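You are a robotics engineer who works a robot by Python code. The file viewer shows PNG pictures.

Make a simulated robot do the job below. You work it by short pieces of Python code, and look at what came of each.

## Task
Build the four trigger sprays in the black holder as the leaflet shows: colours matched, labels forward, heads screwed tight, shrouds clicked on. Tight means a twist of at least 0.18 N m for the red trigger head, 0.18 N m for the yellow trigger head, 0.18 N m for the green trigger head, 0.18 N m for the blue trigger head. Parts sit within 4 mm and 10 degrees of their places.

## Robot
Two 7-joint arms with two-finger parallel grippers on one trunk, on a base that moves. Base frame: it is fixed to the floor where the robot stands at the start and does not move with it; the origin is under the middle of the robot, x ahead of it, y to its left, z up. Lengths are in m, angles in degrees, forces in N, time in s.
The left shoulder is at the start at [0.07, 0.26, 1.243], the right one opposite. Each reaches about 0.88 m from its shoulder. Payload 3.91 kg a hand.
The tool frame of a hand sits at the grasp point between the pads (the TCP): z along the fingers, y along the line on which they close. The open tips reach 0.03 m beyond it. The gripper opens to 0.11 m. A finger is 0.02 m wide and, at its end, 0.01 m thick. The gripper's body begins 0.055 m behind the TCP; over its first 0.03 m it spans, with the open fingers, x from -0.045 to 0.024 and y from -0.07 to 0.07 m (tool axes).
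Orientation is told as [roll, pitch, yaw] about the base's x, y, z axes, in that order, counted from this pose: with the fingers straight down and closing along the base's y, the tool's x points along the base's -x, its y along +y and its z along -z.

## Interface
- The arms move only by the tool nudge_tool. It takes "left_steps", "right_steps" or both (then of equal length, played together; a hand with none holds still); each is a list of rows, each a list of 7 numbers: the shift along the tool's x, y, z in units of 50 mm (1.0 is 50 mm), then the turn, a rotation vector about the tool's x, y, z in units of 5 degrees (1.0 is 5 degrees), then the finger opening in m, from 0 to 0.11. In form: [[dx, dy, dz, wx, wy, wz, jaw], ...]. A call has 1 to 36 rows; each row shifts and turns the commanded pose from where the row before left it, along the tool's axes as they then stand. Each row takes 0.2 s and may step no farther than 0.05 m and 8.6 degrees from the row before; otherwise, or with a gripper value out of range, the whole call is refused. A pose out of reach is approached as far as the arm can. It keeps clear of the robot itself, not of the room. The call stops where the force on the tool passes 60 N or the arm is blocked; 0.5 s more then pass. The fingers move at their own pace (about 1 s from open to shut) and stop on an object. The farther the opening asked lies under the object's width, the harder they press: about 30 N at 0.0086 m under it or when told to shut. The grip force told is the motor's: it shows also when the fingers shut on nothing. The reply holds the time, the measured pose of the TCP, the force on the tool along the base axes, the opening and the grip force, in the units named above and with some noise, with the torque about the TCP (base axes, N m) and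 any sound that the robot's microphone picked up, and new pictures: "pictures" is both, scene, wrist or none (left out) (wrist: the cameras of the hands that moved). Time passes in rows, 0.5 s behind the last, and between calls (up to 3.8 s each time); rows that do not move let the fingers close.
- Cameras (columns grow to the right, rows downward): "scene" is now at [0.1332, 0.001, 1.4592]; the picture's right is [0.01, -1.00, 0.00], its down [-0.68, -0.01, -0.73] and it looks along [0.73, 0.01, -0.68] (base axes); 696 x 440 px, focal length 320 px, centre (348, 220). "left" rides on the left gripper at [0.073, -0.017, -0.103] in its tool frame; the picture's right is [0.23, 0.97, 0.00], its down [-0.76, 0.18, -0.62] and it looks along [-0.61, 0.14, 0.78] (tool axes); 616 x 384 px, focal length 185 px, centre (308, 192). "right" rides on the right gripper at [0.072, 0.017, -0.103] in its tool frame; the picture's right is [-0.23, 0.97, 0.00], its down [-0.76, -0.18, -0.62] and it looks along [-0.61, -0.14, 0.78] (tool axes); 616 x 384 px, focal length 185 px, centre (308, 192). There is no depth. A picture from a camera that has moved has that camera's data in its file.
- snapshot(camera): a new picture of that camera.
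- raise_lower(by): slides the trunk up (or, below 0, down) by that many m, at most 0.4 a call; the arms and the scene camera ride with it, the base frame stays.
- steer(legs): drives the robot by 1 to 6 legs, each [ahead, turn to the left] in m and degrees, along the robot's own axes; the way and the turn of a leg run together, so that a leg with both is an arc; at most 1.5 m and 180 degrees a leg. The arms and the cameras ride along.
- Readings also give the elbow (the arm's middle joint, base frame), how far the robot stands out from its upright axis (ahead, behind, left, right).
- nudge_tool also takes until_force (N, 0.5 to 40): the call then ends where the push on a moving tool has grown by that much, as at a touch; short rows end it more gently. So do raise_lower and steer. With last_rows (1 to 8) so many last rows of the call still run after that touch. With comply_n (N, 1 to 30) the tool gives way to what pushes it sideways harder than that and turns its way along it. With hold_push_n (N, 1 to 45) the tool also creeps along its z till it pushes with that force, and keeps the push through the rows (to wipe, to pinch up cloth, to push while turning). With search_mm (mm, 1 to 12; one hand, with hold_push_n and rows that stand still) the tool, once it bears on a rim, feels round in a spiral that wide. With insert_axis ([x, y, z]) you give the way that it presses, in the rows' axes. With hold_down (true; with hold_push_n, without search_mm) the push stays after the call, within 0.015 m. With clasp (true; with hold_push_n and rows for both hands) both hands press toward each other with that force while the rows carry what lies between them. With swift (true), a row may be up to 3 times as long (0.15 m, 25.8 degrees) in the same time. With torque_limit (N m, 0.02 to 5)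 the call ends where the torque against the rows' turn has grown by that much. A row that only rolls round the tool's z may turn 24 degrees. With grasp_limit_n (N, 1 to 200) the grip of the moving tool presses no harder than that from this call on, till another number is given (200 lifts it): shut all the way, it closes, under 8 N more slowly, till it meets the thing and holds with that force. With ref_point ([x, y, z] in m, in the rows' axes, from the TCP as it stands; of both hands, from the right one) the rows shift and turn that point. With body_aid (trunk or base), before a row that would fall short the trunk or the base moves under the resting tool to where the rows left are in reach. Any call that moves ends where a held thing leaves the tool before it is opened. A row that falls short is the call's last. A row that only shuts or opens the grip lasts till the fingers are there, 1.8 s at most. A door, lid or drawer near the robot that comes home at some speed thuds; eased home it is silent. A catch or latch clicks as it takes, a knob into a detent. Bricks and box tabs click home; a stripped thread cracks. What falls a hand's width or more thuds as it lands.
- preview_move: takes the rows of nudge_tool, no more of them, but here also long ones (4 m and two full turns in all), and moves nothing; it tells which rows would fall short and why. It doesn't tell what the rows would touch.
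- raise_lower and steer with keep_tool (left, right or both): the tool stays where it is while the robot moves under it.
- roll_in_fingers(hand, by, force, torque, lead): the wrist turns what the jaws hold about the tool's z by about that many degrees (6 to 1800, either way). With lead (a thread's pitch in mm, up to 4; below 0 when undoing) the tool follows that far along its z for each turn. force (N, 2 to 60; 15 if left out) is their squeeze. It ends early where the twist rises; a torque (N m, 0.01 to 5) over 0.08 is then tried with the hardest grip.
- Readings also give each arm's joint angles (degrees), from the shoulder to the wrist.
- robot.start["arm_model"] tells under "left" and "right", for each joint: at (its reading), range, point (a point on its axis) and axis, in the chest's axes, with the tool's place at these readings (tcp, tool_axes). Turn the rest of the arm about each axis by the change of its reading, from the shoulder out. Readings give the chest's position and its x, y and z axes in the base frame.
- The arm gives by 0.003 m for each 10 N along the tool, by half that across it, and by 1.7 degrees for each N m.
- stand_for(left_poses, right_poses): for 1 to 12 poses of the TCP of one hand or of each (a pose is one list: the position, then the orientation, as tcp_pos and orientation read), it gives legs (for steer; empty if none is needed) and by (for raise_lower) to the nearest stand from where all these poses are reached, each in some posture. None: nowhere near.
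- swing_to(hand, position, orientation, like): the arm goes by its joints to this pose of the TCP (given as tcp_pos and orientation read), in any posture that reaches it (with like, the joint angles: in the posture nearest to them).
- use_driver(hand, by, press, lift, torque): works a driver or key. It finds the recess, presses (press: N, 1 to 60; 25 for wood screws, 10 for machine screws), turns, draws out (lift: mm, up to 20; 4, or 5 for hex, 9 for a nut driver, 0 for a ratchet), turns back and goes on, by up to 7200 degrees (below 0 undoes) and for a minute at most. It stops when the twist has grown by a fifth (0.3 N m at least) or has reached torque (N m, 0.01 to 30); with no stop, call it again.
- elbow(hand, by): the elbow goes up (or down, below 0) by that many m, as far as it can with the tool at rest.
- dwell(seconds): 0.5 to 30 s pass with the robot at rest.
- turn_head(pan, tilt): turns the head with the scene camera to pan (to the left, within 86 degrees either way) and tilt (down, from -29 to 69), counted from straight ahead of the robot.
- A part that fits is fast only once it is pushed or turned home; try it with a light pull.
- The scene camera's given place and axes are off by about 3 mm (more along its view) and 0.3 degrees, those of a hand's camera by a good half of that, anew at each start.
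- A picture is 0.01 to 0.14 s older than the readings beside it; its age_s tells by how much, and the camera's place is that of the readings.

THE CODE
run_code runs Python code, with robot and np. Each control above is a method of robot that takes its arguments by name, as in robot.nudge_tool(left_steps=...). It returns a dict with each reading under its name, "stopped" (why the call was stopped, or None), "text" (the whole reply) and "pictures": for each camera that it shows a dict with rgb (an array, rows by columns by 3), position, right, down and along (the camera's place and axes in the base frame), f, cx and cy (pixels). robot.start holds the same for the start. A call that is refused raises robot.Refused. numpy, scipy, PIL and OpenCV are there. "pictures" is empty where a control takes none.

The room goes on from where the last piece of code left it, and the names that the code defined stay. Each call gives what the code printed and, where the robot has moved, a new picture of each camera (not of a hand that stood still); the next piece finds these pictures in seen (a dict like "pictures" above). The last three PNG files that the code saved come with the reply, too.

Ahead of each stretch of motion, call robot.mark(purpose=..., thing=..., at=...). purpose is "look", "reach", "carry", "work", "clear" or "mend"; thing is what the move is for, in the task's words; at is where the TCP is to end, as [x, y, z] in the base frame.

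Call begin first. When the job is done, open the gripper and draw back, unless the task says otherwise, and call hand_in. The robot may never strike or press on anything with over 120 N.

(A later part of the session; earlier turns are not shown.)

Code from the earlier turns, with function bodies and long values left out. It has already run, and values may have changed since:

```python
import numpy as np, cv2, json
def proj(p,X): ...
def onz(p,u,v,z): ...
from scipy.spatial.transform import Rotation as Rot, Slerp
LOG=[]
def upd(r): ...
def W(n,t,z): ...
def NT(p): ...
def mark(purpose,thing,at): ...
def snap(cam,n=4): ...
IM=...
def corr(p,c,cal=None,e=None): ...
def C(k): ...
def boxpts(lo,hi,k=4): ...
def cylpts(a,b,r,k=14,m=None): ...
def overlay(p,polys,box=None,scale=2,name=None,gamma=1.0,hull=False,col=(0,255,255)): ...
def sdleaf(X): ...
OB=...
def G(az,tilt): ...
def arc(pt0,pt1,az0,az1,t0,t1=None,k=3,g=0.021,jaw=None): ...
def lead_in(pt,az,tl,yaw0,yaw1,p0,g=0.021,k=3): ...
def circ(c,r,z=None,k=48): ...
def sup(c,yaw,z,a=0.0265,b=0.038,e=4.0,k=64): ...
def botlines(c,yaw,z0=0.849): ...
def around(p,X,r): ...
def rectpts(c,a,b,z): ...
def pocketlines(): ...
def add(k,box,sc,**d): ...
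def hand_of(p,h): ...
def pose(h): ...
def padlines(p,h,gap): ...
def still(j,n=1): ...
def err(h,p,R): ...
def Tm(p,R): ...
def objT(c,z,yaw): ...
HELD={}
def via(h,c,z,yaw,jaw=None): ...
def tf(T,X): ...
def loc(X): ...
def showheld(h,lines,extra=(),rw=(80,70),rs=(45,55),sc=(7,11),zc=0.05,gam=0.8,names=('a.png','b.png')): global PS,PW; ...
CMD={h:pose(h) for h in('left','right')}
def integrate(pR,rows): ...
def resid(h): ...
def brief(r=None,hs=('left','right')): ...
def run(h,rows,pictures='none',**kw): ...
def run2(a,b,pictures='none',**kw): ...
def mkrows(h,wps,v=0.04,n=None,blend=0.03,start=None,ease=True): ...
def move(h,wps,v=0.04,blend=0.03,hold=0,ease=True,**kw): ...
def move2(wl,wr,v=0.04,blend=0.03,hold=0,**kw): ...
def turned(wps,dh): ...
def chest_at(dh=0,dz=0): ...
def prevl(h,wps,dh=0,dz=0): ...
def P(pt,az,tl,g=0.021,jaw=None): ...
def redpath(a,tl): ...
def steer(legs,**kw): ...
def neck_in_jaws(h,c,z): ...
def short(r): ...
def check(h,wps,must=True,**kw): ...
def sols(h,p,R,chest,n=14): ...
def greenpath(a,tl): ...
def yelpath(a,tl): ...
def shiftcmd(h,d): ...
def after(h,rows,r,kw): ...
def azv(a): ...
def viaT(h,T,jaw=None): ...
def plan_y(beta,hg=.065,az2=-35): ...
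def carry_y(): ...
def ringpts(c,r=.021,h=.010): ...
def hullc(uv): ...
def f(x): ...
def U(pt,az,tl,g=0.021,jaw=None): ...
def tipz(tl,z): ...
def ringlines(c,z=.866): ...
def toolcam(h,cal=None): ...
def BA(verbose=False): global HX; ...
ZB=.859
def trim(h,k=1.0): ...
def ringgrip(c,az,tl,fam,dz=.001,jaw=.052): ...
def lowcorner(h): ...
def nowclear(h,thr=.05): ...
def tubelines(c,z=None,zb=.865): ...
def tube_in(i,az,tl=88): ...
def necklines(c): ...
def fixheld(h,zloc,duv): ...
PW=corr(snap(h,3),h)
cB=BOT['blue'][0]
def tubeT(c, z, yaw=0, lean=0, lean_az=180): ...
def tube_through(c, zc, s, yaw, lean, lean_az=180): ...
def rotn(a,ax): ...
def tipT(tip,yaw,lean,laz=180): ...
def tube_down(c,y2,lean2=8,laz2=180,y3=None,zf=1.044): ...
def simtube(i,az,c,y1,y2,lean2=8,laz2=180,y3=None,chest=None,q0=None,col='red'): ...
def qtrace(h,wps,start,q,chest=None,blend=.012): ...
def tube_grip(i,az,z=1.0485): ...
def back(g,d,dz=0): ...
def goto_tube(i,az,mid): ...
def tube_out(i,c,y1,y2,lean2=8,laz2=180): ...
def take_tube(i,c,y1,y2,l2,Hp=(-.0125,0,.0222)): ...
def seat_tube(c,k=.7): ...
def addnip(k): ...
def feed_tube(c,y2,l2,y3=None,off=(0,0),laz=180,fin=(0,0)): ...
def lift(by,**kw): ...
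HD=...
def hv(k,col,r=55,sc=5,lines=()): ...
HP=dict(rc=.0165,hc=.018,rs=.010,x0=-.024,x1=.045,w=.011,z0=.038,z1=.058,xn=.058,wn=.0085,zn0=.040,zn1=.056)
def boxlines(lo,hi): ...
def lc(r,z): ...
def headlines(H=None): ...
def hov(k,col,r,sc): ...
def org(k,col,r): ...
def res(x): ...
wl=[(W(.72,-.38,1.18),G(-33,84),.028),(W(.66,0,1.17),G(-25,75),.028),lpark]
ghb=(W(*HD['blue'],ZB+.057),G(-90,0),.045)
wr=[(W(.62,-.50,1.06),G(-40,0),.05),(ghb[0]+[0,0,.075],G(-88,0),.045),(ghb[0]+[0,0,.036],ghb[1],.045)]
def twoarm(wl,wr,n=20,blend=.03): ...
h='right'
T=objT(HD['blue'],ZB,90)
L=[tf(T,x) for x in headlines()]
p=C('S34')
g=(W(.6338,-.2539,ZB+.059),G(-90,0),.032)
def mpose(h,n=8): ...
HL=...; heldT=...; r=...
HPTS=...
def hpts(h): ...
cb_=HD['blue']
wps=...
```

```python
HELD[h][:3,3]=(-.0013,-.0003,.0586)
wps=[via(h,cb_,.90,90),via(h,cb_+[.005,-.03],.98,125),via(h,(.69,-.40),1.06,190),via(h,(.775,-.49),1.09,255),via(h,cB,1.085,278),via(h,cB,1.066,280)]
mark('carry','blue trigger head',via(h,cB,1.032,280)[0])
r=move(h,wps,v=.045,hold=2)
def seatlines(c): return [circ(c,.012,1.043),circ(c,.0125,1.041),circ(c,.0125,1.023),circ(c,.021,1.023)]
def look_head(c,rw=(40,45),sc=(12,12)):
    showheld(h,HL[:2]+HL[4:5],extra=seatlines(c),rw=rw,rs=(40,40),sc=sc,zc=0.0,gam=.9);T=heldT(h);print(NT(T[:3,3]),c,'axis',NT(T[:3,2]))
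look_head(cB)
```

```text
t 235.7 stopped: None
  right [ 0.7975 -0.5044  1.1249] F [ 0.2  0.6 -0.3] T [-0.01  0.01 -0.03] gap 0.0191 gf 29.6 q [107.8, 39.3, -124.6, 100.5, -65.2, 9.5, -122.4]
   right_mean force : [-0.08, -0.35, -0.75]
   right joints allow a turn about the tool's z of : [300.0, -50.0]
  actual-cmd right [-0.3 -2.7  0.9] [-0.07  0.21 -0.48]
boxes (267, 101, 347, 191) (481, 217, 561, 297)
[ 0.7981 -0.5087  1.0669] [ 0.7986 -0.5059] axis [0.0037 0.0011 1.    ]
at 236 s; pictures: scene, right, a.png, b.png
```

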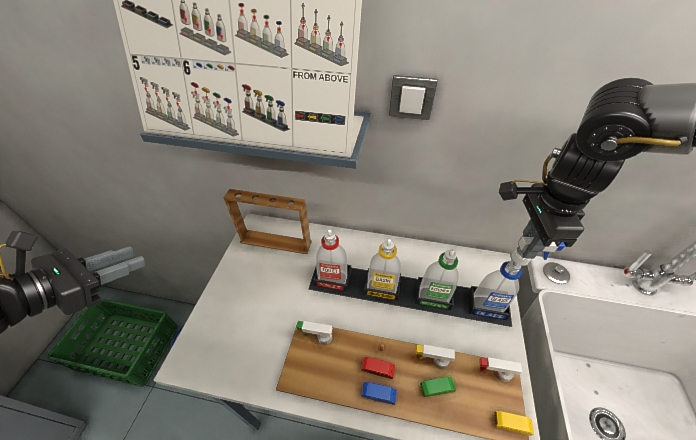

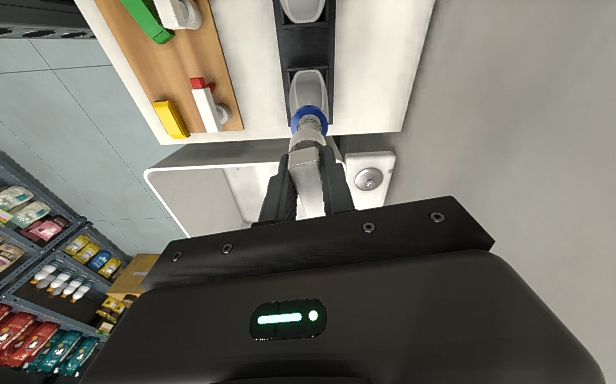

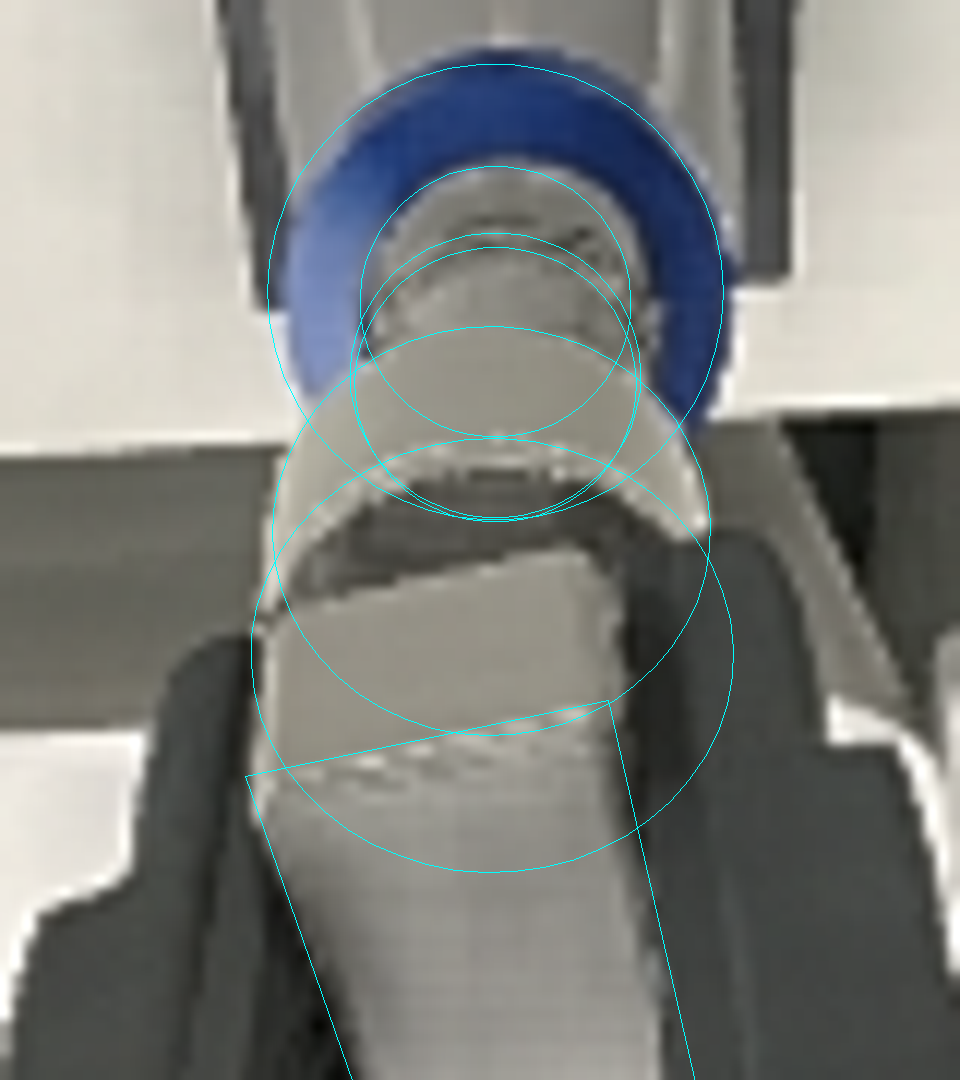

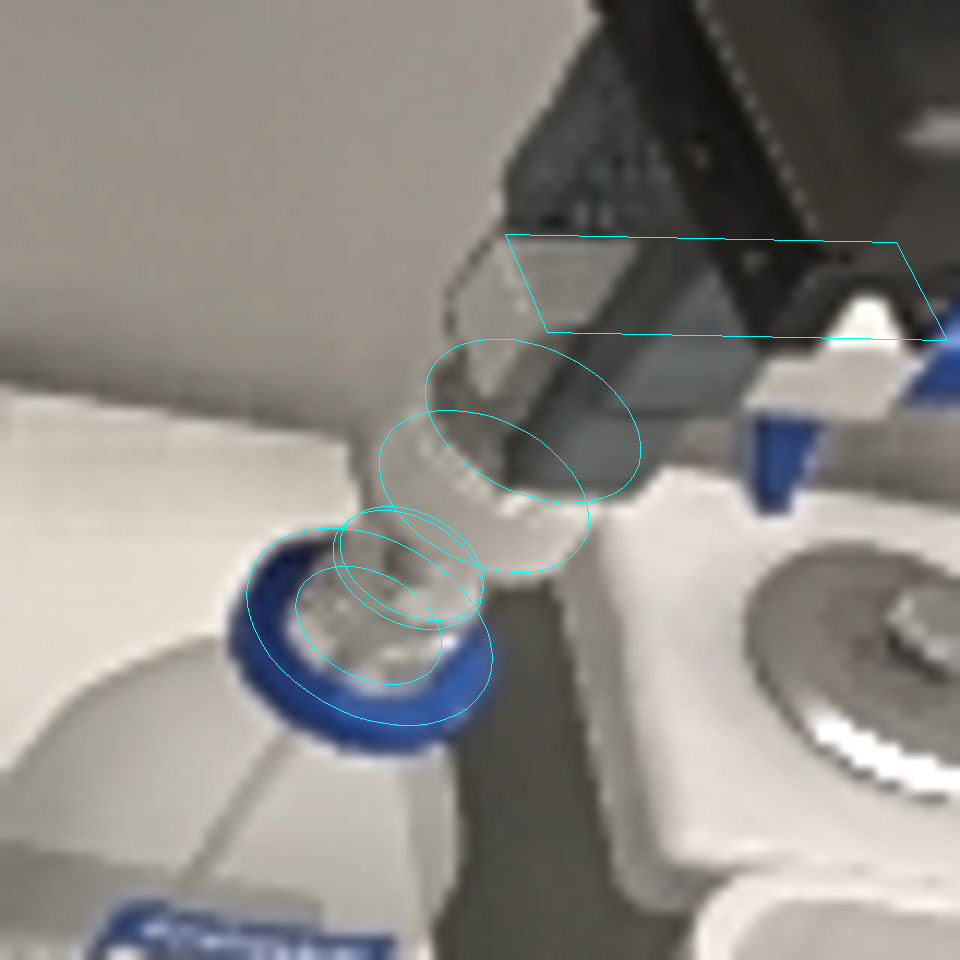

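```python
IM['R36']=(snap('right',5),'right')
def rel_off(c,duv,z=1.023,p=None):
    p=p or PW;X=W(c[0],c[1],z);Y=onz(p,*(proj(p,X)+duv),z);T=Tm(*hand_of(p,h))@HELD[h]
    d=NT(Y-T[:3,3]);print('neck at',NT(Y),'head at',NT(T[:3,3]),'d mm',np.round(d[:2]*1000,1));return d[:2]
d=rel_off(cB,(1.4,-.3))
p,R=CMD[h];k=.75
r=move(h,[(p+W(k*d[0],k*d[1],-.008),R,0.0),(p+W(k*d[0],k*d[1],-.019),R,0.0)],v=.006,blend=0,hold=1)
look_head(cB)
```

```text
neck at [ 0.8002 -0.5056  1.023 ] head at [ 0.7981 -0.5096  1.0671] d mm [2.1 4. ]
t 237.1 stopped: None
  right [ 0.7992 -0.502   1.1054] F [ 0.2  0.4 -1.1] T [ 0.06  0.01 -0.01] gap 0.0191 gf 29.7 q [105.2, 38.5, -124.8, 99.4, -63.6, 7.8, -122.4]
   right joints allow a turn about the tool's z of : [300.0, -50.0]
  actual-cmd right [-1.6 -0.2 -0.1] [-0.12  0.18 -0.48]
boxes (267, 101, 347, 191) (474, 222, 554, 302)
[ 0.7983 -0.5032  1.0469] [ 0.7986 -0.5059] axis [0.0032 0.0021 1.    ]
at 237 s; pictures: scene, right, a.png, b.png
```

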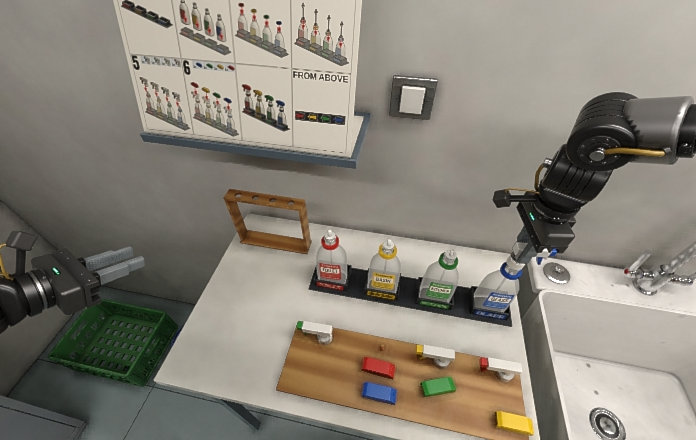

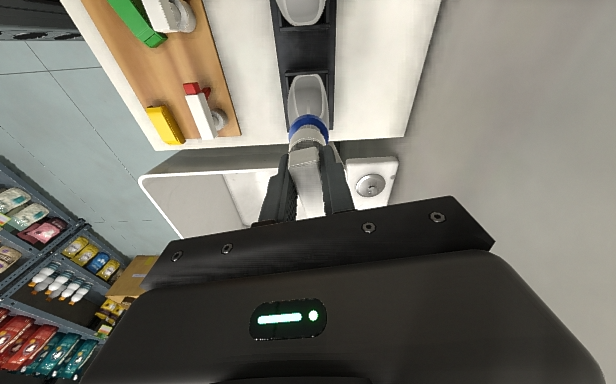

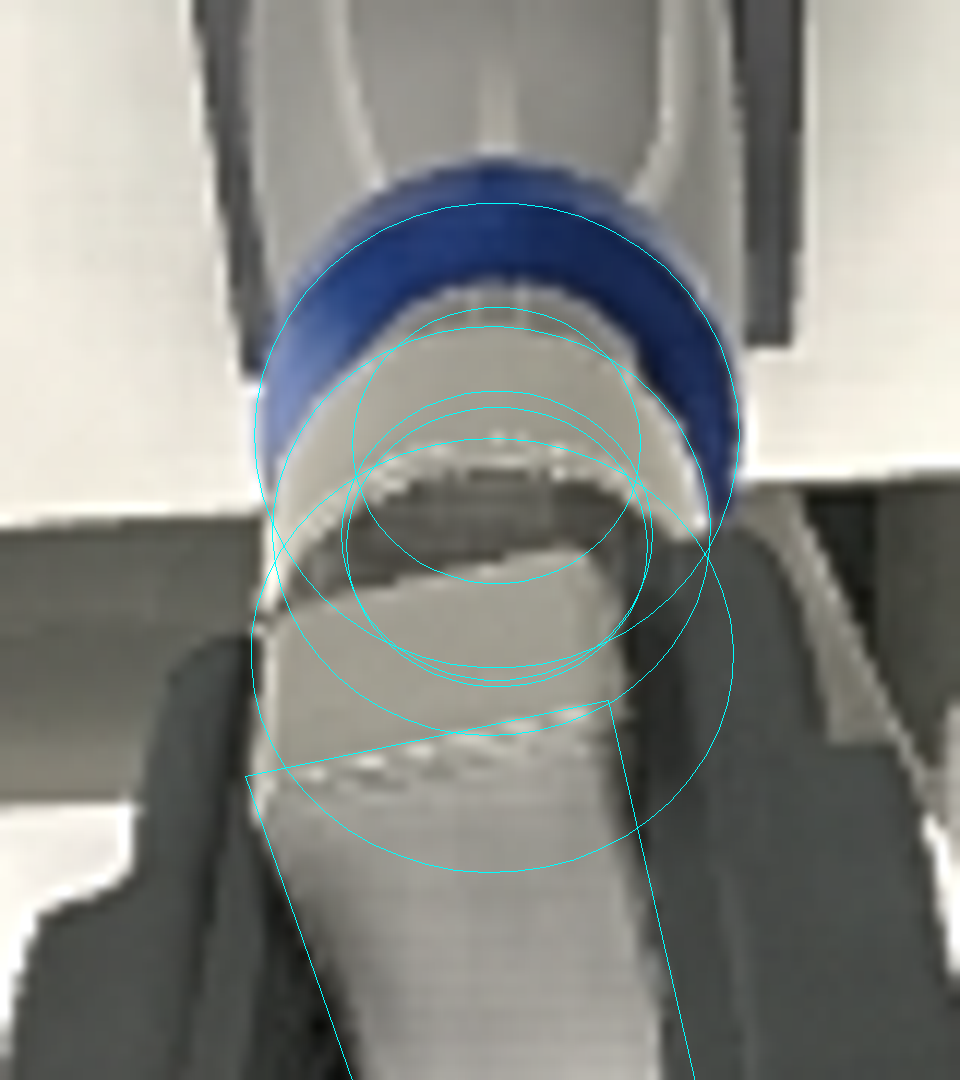

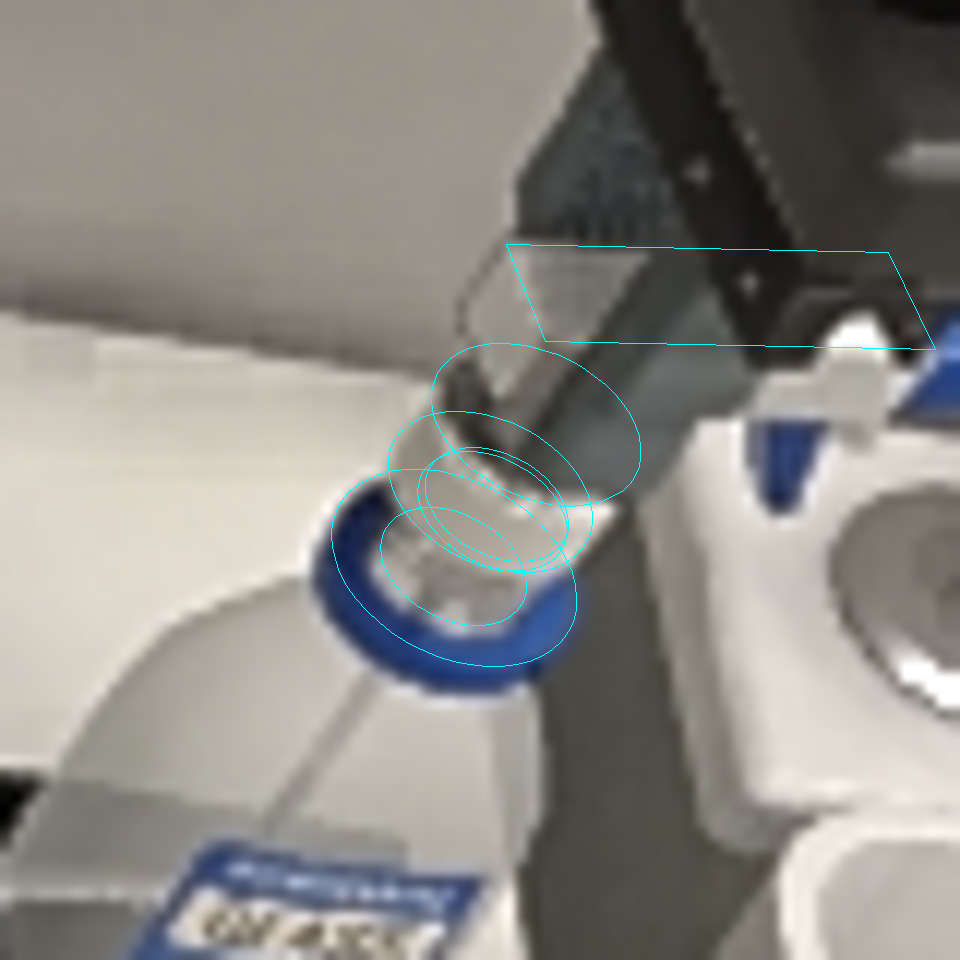

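```python
d=rel_off(cB,(.3,-2.1))
```

```text
neck at [ 0.799  -0.5036  1.023 ] head at [ 0.7983 -0.5041  1.0471] d mm [0.7 0.5]
at 237 s; pictures: none, as the robot has not moved
```

```python
p,R=CMD[h]
r=move(h,[(p+W(.0004,.0001,-.003),R,0.0),(p+W(.0004,.0001,-.022),R,0.0)],v=.003,blend=0,ease=False,until_force=3)
look_head(cB)
```

```text
t 238.2 stopped: stopped in row 3 (right hand): the force on the tool changed by as much as was asked; the commanded pose now lies on the row's line, as far along as the tool got
  right [ 0.7986 -0.5015  1.1019] F [-0.3 -0.5 -0.1] T [-0.02 -0.    0.  ] gap 0.0191 gf 30.2 q [104.9, 38.4, -124.7, 99.2, -63.5, 7.6, -122.5]
   right joints allow a turn about the tool's z of : [300.0, -50.0]
   stopped in row 3 (right hand) : the force on the tool changed by as much as was asked; the commanded pose now lies on the row's line, as far along as the tool got
  (on the line) actual-cmd right [-0.2 -1.2 -0. ] [-0.04  0.17 -0.45]
boxes (267, 101, 347, 191) (474, 222, 554, 302)
[ 0.8001 -0.504   1.0443] [ 0.7986 -0.5059] axis [0.003  0.0007 1.    ]
at 238 s; pictures: scene, a.png, b.png
```

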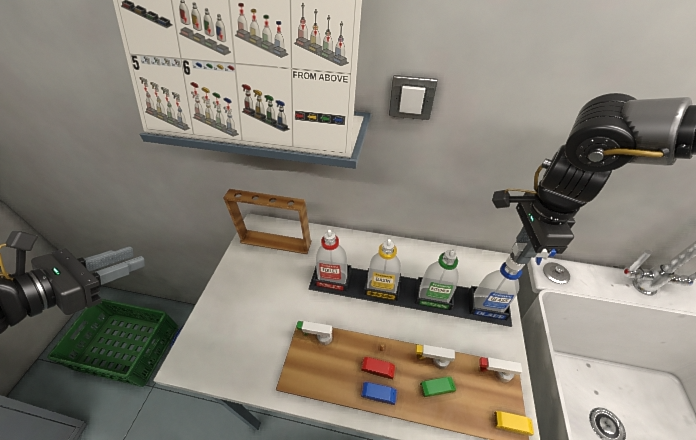

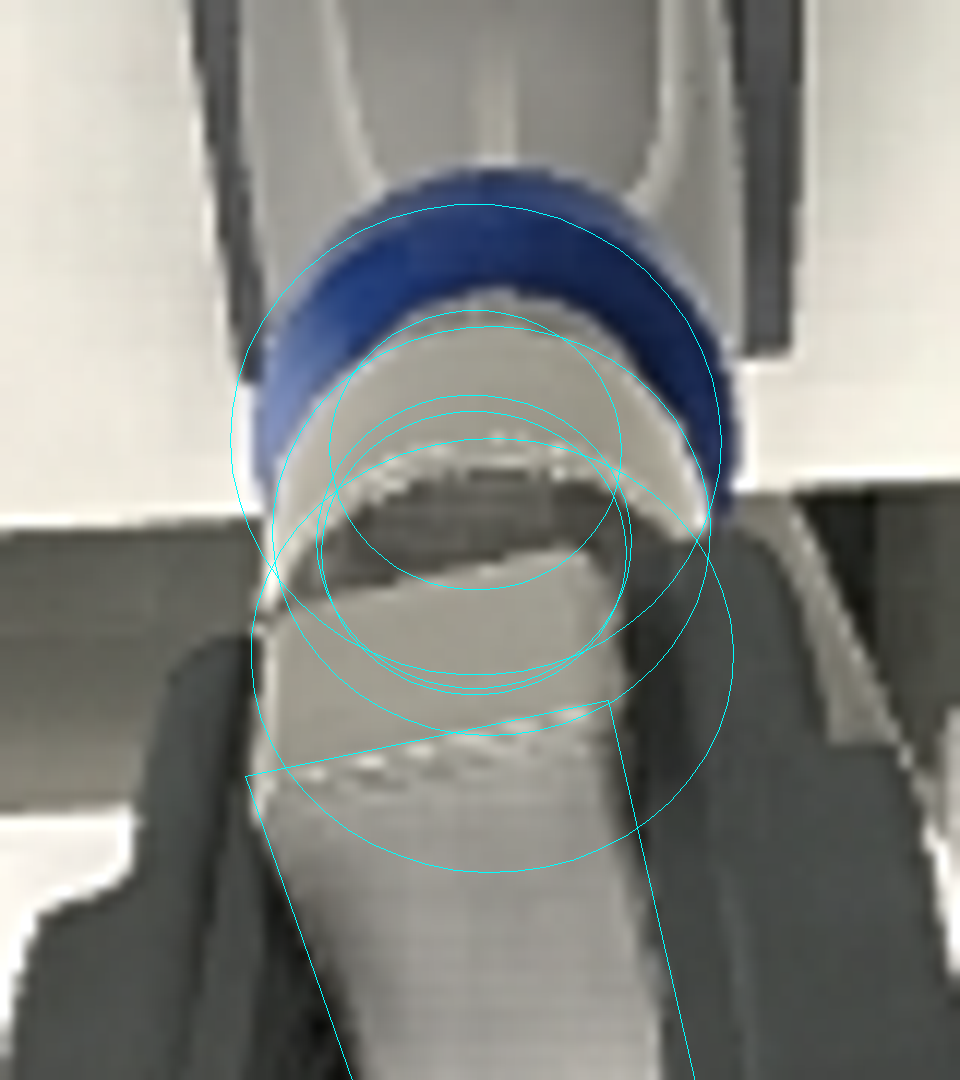

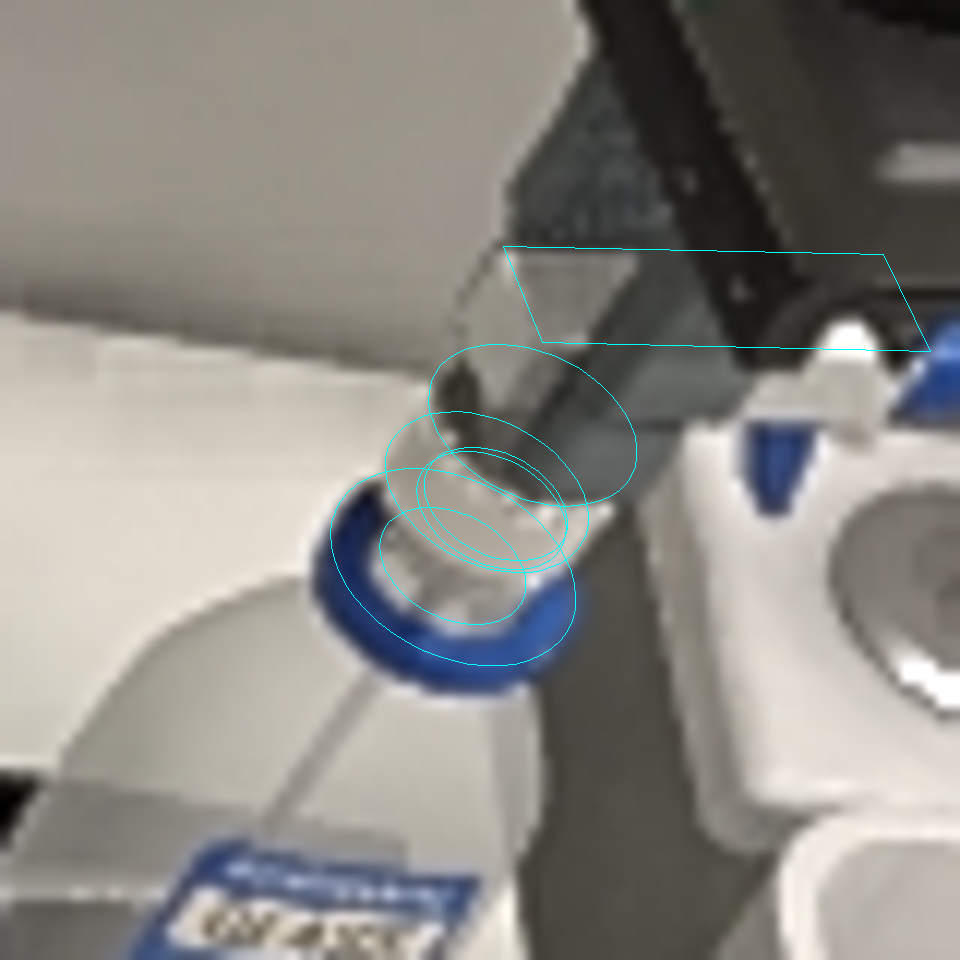

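```python
d=rel_off(cB,(1.5,-1.35))
IM['R37']=(snap('right',8),'right');IM['S37']=(snap('scene',8),'scene')
def toolview(k,c,dxy=(0,0),box=(277,101,337,161),sc=16,gam=1.2):
    p=C(k);T=Tm(*hand_of(p,'right'))@HELD['right'];c0=NT(T[:3,3])[:2]+dxy
    L=[tf(T,HL[0]),circ(c0,.012,1.043),circ(c0,.0138,1.023),circ(c0,.021,1.023),circ(c0,.021,1.015)]
    print(k,NT(T[:3,3]));return overlay(p,L,box,sc,None,gam)
toolview('R37',cB).save('a.png');toolview('R36',cB,(.0021,.0035),box=(277,96,337,156)).save('b.png')
p=C('S37');overlay(p,[],(490,240,540,290),18,'c.png',1.3)
```

```text
neck at [ 0.8002 -0.5045  1.023 ] head at [ 0.8001 -0.5049  1.0445] d mm [0.2 0.4]
R37 [ 0.8001 -0.5049  1.0445]
R36 [ 0.7981 -0.5096  1.0671]
at 238 s; pictures: a.png, b.png, c.png
```

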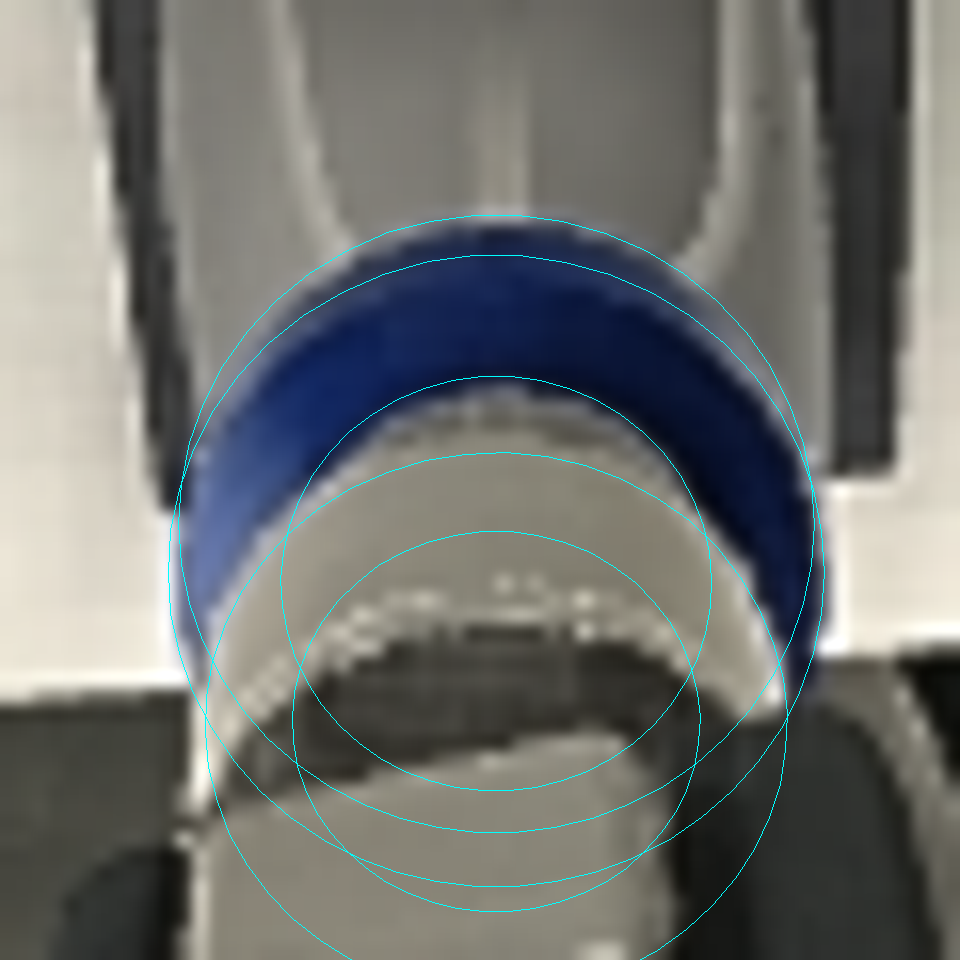

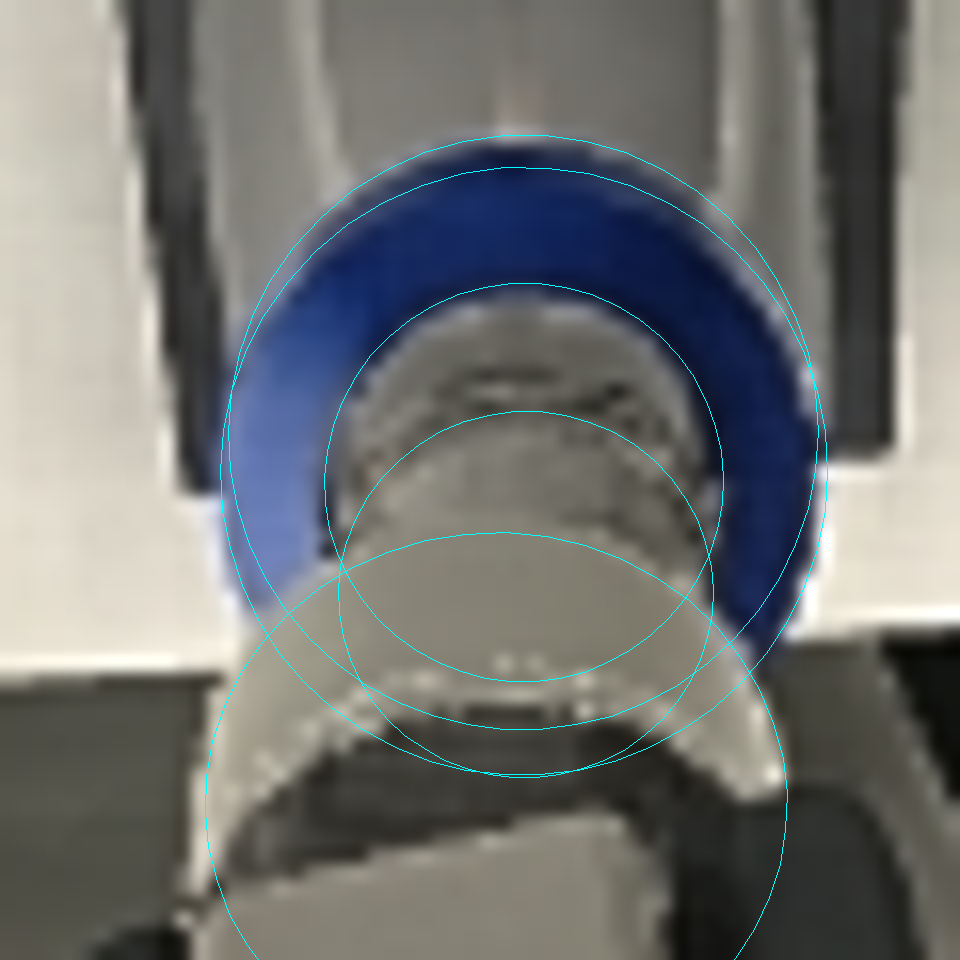

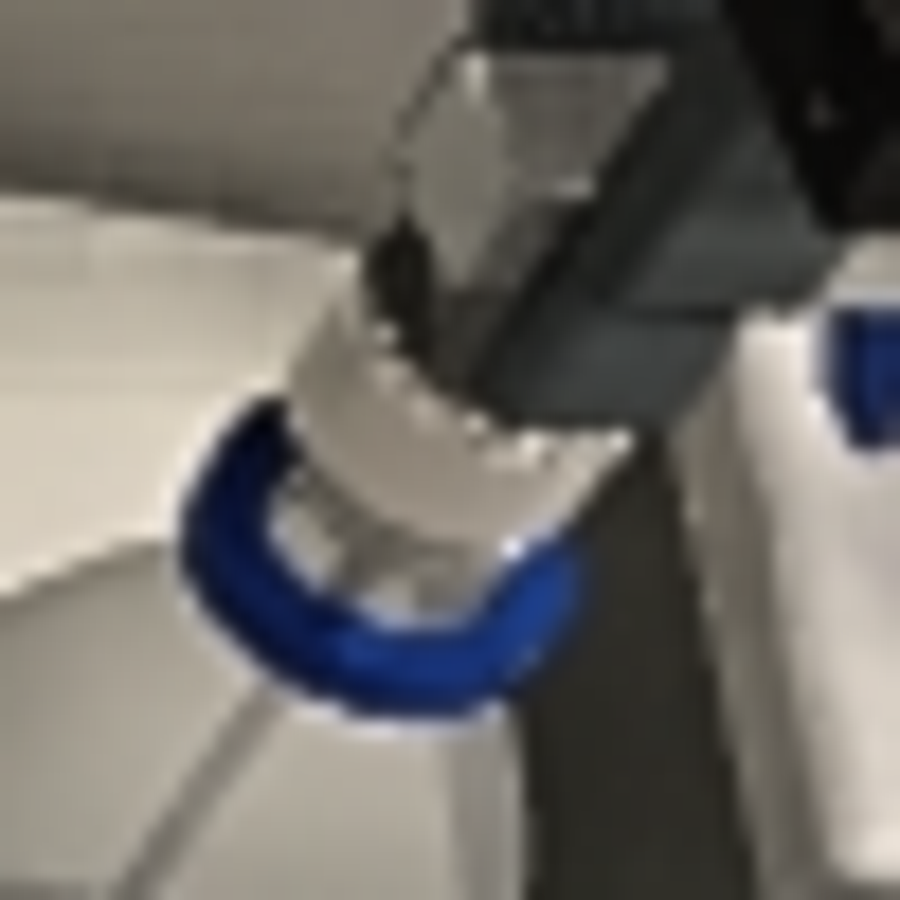

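```python
def rel_off(c,duv,z=1.023,p=None):
    p=p or PW;X=W(c[0],c[1],z);Y=onz(p,*(proj(p,X)+duv),z);T=heldT(h)
    d=NT(Y-T[:3,3]);print('neck at',NT(Y),'head at',NT(T[:3,3]),'d mm',np.round(d[:2]*1000,1));return d[:2]
def mpose(h,n=1): return pose(h)
def coaxview(name='a.png',dxy=(0,0),sc=15,gam=1.2,r=(30,32)):
    global PW
    PW=corr(snap(h,5),h);T=heldT(h);c0=NT(T[:3,3])[:2]+dxy
    L=[tf(T,HL[0]),circ(c0,.012,1.043),circ(c0,.0138,1.023),circ(c0,.021,1.023),circ(c0,.021,1.015)]
    print('head',NT(T[:3,3]));return overlay(PW,L,around(PW,W(*c0,1.03),r),sc,name,gam)
p,R=CMD[h]
r=move(h,[(p+W(0,-.0011,.0005),R,0.0)],hold=1)
coaxview('b.png')
p,R=CMD[h]
r=move(h,[(p+W(0,0,-.018),R,0.0)],v=.002,blend=0,ease=False,until_force=3)
coaxview('a.png')
```

```text
t 238.8 stopped: None
  right [ 0.7972 -0.5046  1.1033] F [-0.5 -0.  -0.4] T [-0.02 -0.01  0.01] gap 0.0191 gf 29.9 q [105.0, 38.7, -124.8, 99.3, -63.6, 7.6, -122.7]
   right joints allow a turn about the tool's z of : [300.0, -50.0]
  actual-cmd right [-2.8 -1.1  0.9] [-0.07  0.14 -0.54]
head [ 0.7975 -0.5051  1.0457]
t 240.1 stopped: stopped in row 4 (right hand): the force on the tool changed by as much as was asked; the commanded pose now lies on the row's line, as far along as the tool got
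  right [ 0.7989 -0.5039  1.1013] F [0.7 0.2 0.6] T [ 0.01 -0.   -0.03] gap 0.0191 gf 30.1 q [104.7, 38.6, -124.8, 99.0, -63.4, 7.5, -122.8]
   right joints allow a turn about the tool's z of : [300.0, -50.0]
   stopped in row 4 (right hand) : the force on the tool changed by as much as was asked; the commanded pose now lies on the row's line, as far along as the tool got
  (on the line) actual-cmd right [-2.9 -1.7 -0. ] [-0.03  0.17 -0.44]
head [ 0.7974 -0.5056  1.043 ]
at 240 s; pictures: scene, b.png, a.png
```

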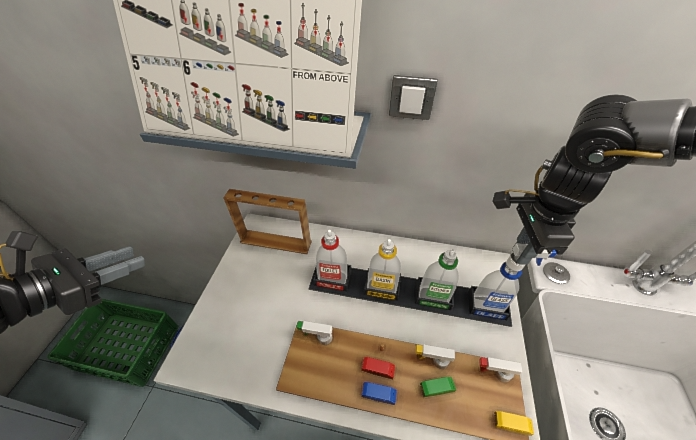

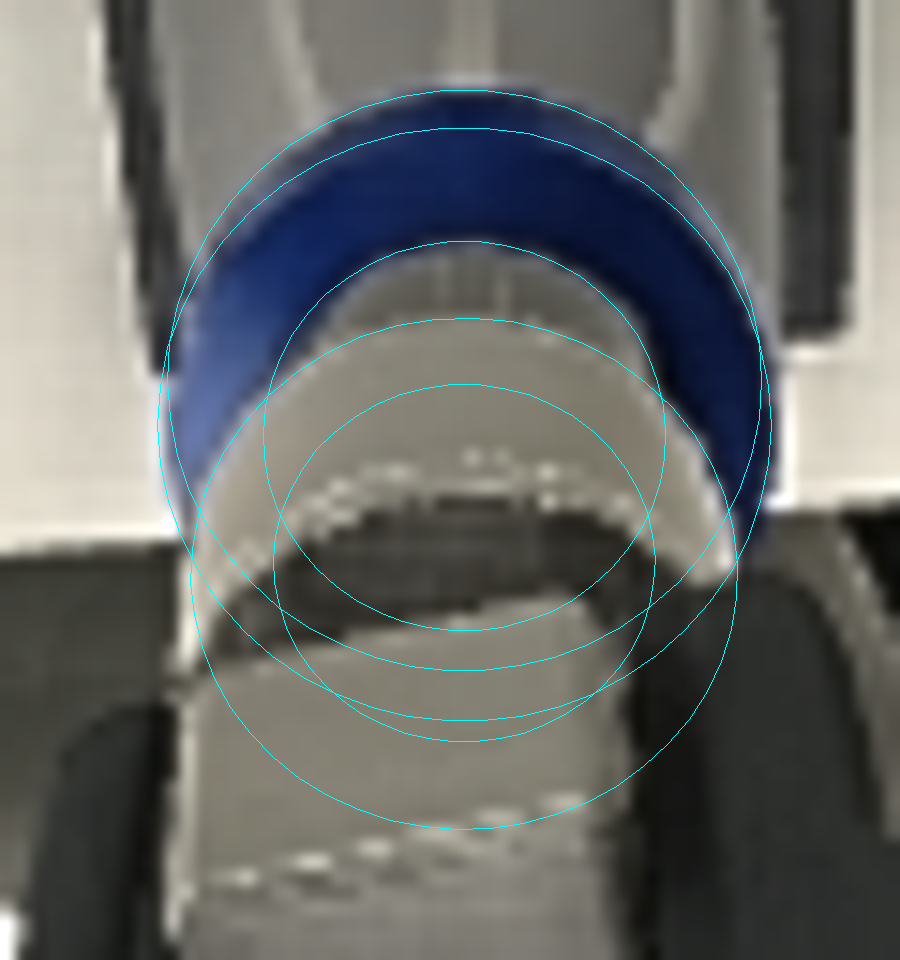

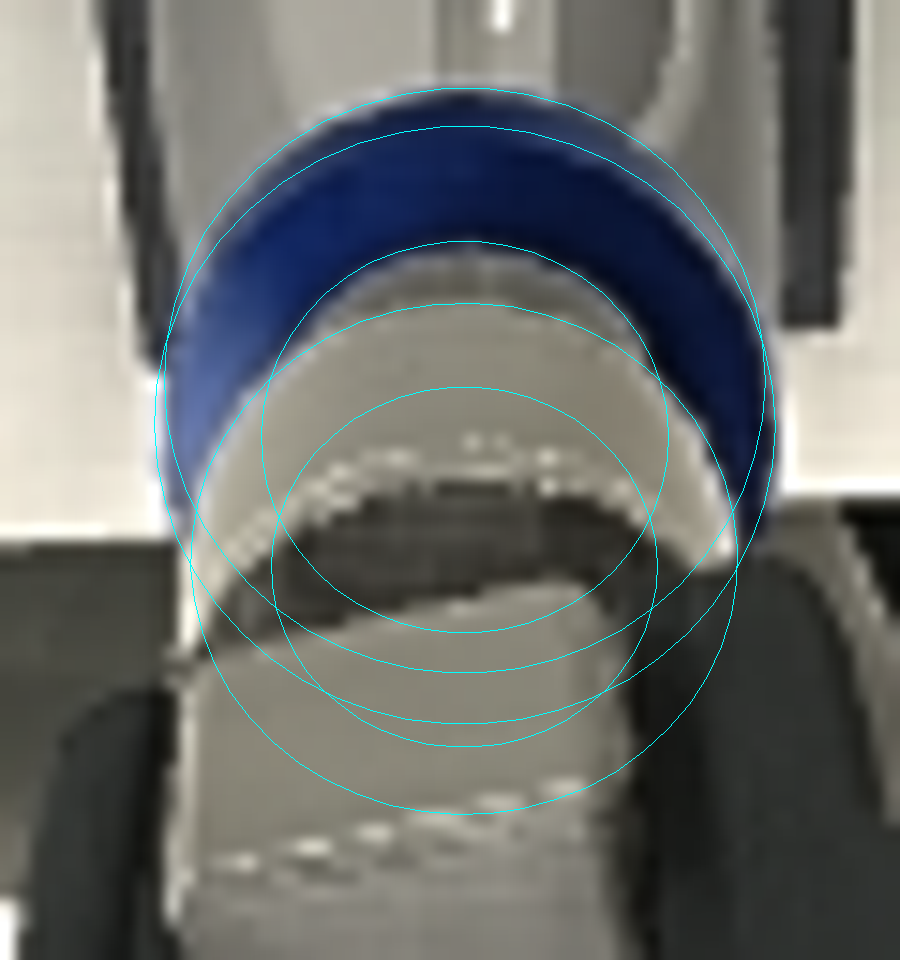

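```python
L=[]
for k in IM:
    p=C(k);X=W(.83,-.03,1.31);z=(X-p['position'])@p['along']
    if z<.03: continue
    u,v=proj(p,X);H_,W_=p['rgb'].shape[:2]
    if 0<u<W_ and 0<v<H_: L.append((round(p['f']/z*.001,2),k,round(u),round(v)))
L=sorted(L,reverse=True);print(L[:8])
ims=[]
for s_,k,u,v in L[:3]:
    p=C(k);ims.append(overlay(p,[],(max(0,u-130),max(0,v-70),min(p['rgb'].shape[1],u+60),v+60),6,None,1.0))
for im,n in zip(ims,'abc'): im.save(n+'.png')
```

```text
[(np.float64(0.75), 'P5', 195, 20), (np.float64(0.73), 'P9', 271, 15), (np.float64(0.73), 'P8', 271, 14), (np.float64(0.71), 'L3', 341, 335), (np.float64(0.68), 'S33', 276, 47), (np.float64(0.6), 'P4', 355, 257), (np.float64(0.57), 'S37', 288, 120), (np.float64(0.57), 'S34', 288, 120)]
at 240 s; pictures: a.png, b.png, c.png
```

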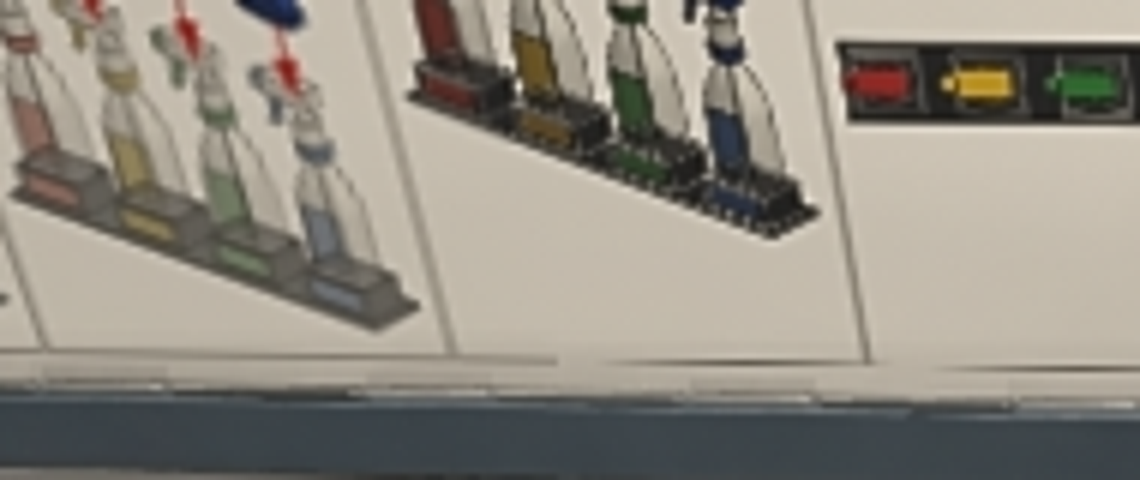

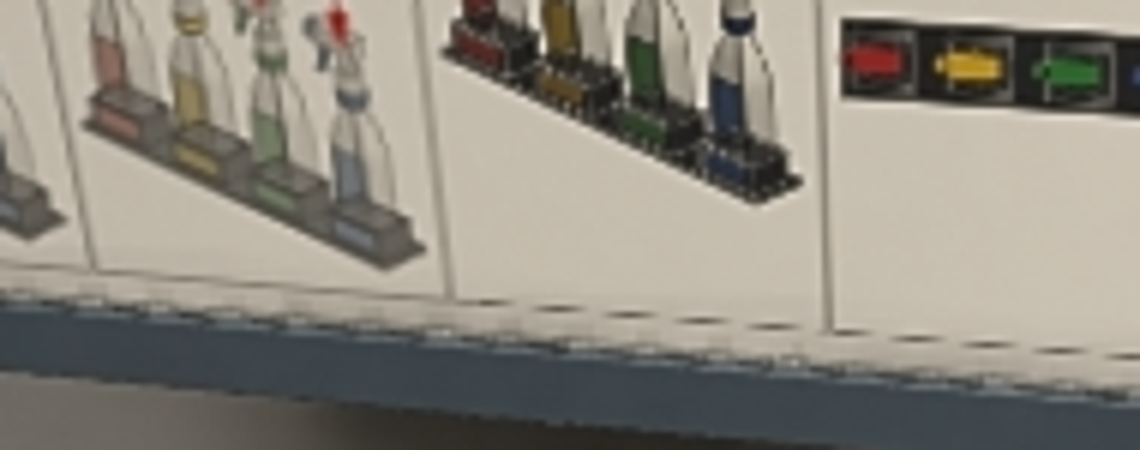

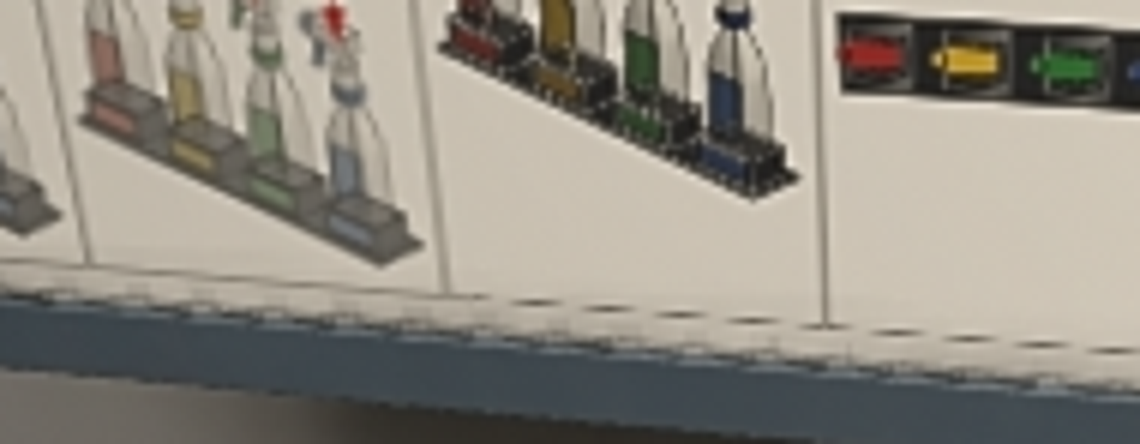

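```python
def sense(h,n=6):
    F=[];Tq=[];Pp=[]
    for _ in range(n):
        r=upd(robot.dwell(seconds=.5));F.append(r.get(h+'_mean force',r[h+'_contact_force']));Tq.append(r[h+'_torque']);Pp.append(r[h+'_tcp_pos']);Pp.append(pose(h)[0])
    F,Tq,Pp=map(np.array,(F,Tq,Pp));print('F',np.round(NT(F.mean(0)),2),'T',np.round(NT(Tq.mean(0)),3),'+-',np.round(Tq.std(0).mean()/np.sqrt(n),3),'pos',NT(Pp.mean(0)),'sd',np.round(Pp.std(0)*1000,1))
    return NT(F.mean(0)),NT(Tq.mean(0)),Pp.mean(0)
b0=sense(h,4)
print(LOG[-1]['text'][:900])
mark('work','blue trigger head',via(h,cB,1.024,90)[0])
c0=CMD[h]
r=run(h,still(0.0,6),hold_push_n=7,hold_down=True)
b1=sense(h,4)
coaxview('a.png')
```

```text
F [-0.1   0.    0.59] T [ 0.009  0.021 -0.005] +- 0.01 pos [ 0.7982 -0.5042  1.1014] sd [0.5 0.4 0.1]
time_s: 242.1
left_tcp_pos: [0.5008, 0.4016, 1.1314]
left_orientation: [-0.1, 65.1, 172.3]
left_contact_force: [0.4, 0.0, -0.2]
left_mean force: [-0.58, 0.58, 0.0]
left_torque: [0.02, -0.01, -0.03]
left_finger_gap: 0.0281
left_gripper_force: 0.0
left_joint angles: [75.1, 94.8, -117.7, 121.6, 10.8, 2.9, -113.3]
left_elbow: [0.0777, 0.4333, 1.3933]
right_tcp_pos: [0.9113, -0.2484, 1.1013]
right_orientation: [-0.2, -0.3, -63.5]
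right_contact_force: [0.3, -0.5, 0.6]
right_mean force: [0.01, -0.21, 0.63]
right_torque: [0.03, 0.05, 0.01]
right_finger_gap: 0.0191
right_gripper_force: 30.1
right_joint angles: [104.7, 38.6, -124.8, 99.0, -63.4, 7.5, -122.8]
right_elbow: [0.8362, -0.4442, 1.4665]
trunk travel left (down, up): [-0.915, 0.025]
robot x, y, heading: [0.2906, -0.1711, 24.9]
stands out: [0.586, 0.284, 0.708, 0.559]
chest position: [0.2923, -0.1735, 1.4051]
chest axes: [[0.9062, 0.423, -
t 243.5 stopped: None
  right [ 0.7987 -0.5035  1.1011] F [-1.3 -0.8  6.2] T [-0.07 -0.03  0.  ] gap 0.0191 gf 29.5 q [104.6, 38.5, -124.8, 99.0, -63.5, 7.2, -122.7]
   right_mean force : [0.2, -0.31, 5.42]
   right_still pressing with : 7
   right joints allow a turn about the tool's z of : [300.0, -50.0]
  (re-based) right (array([-1.8, -1. ,  0.3]), array([-0.31, -0.05, -0.5 ]))
F [-0.   -0.38  6.54] T [-0.114 -0.015 -0.002] +- 0.007 pos [ 0.7987 -0.5035  1.1015] sd [0.  0.  0.4]
head [ 0.7987 -0.5051  1.0433]
at 246 s; pictures: scene, a.png
```

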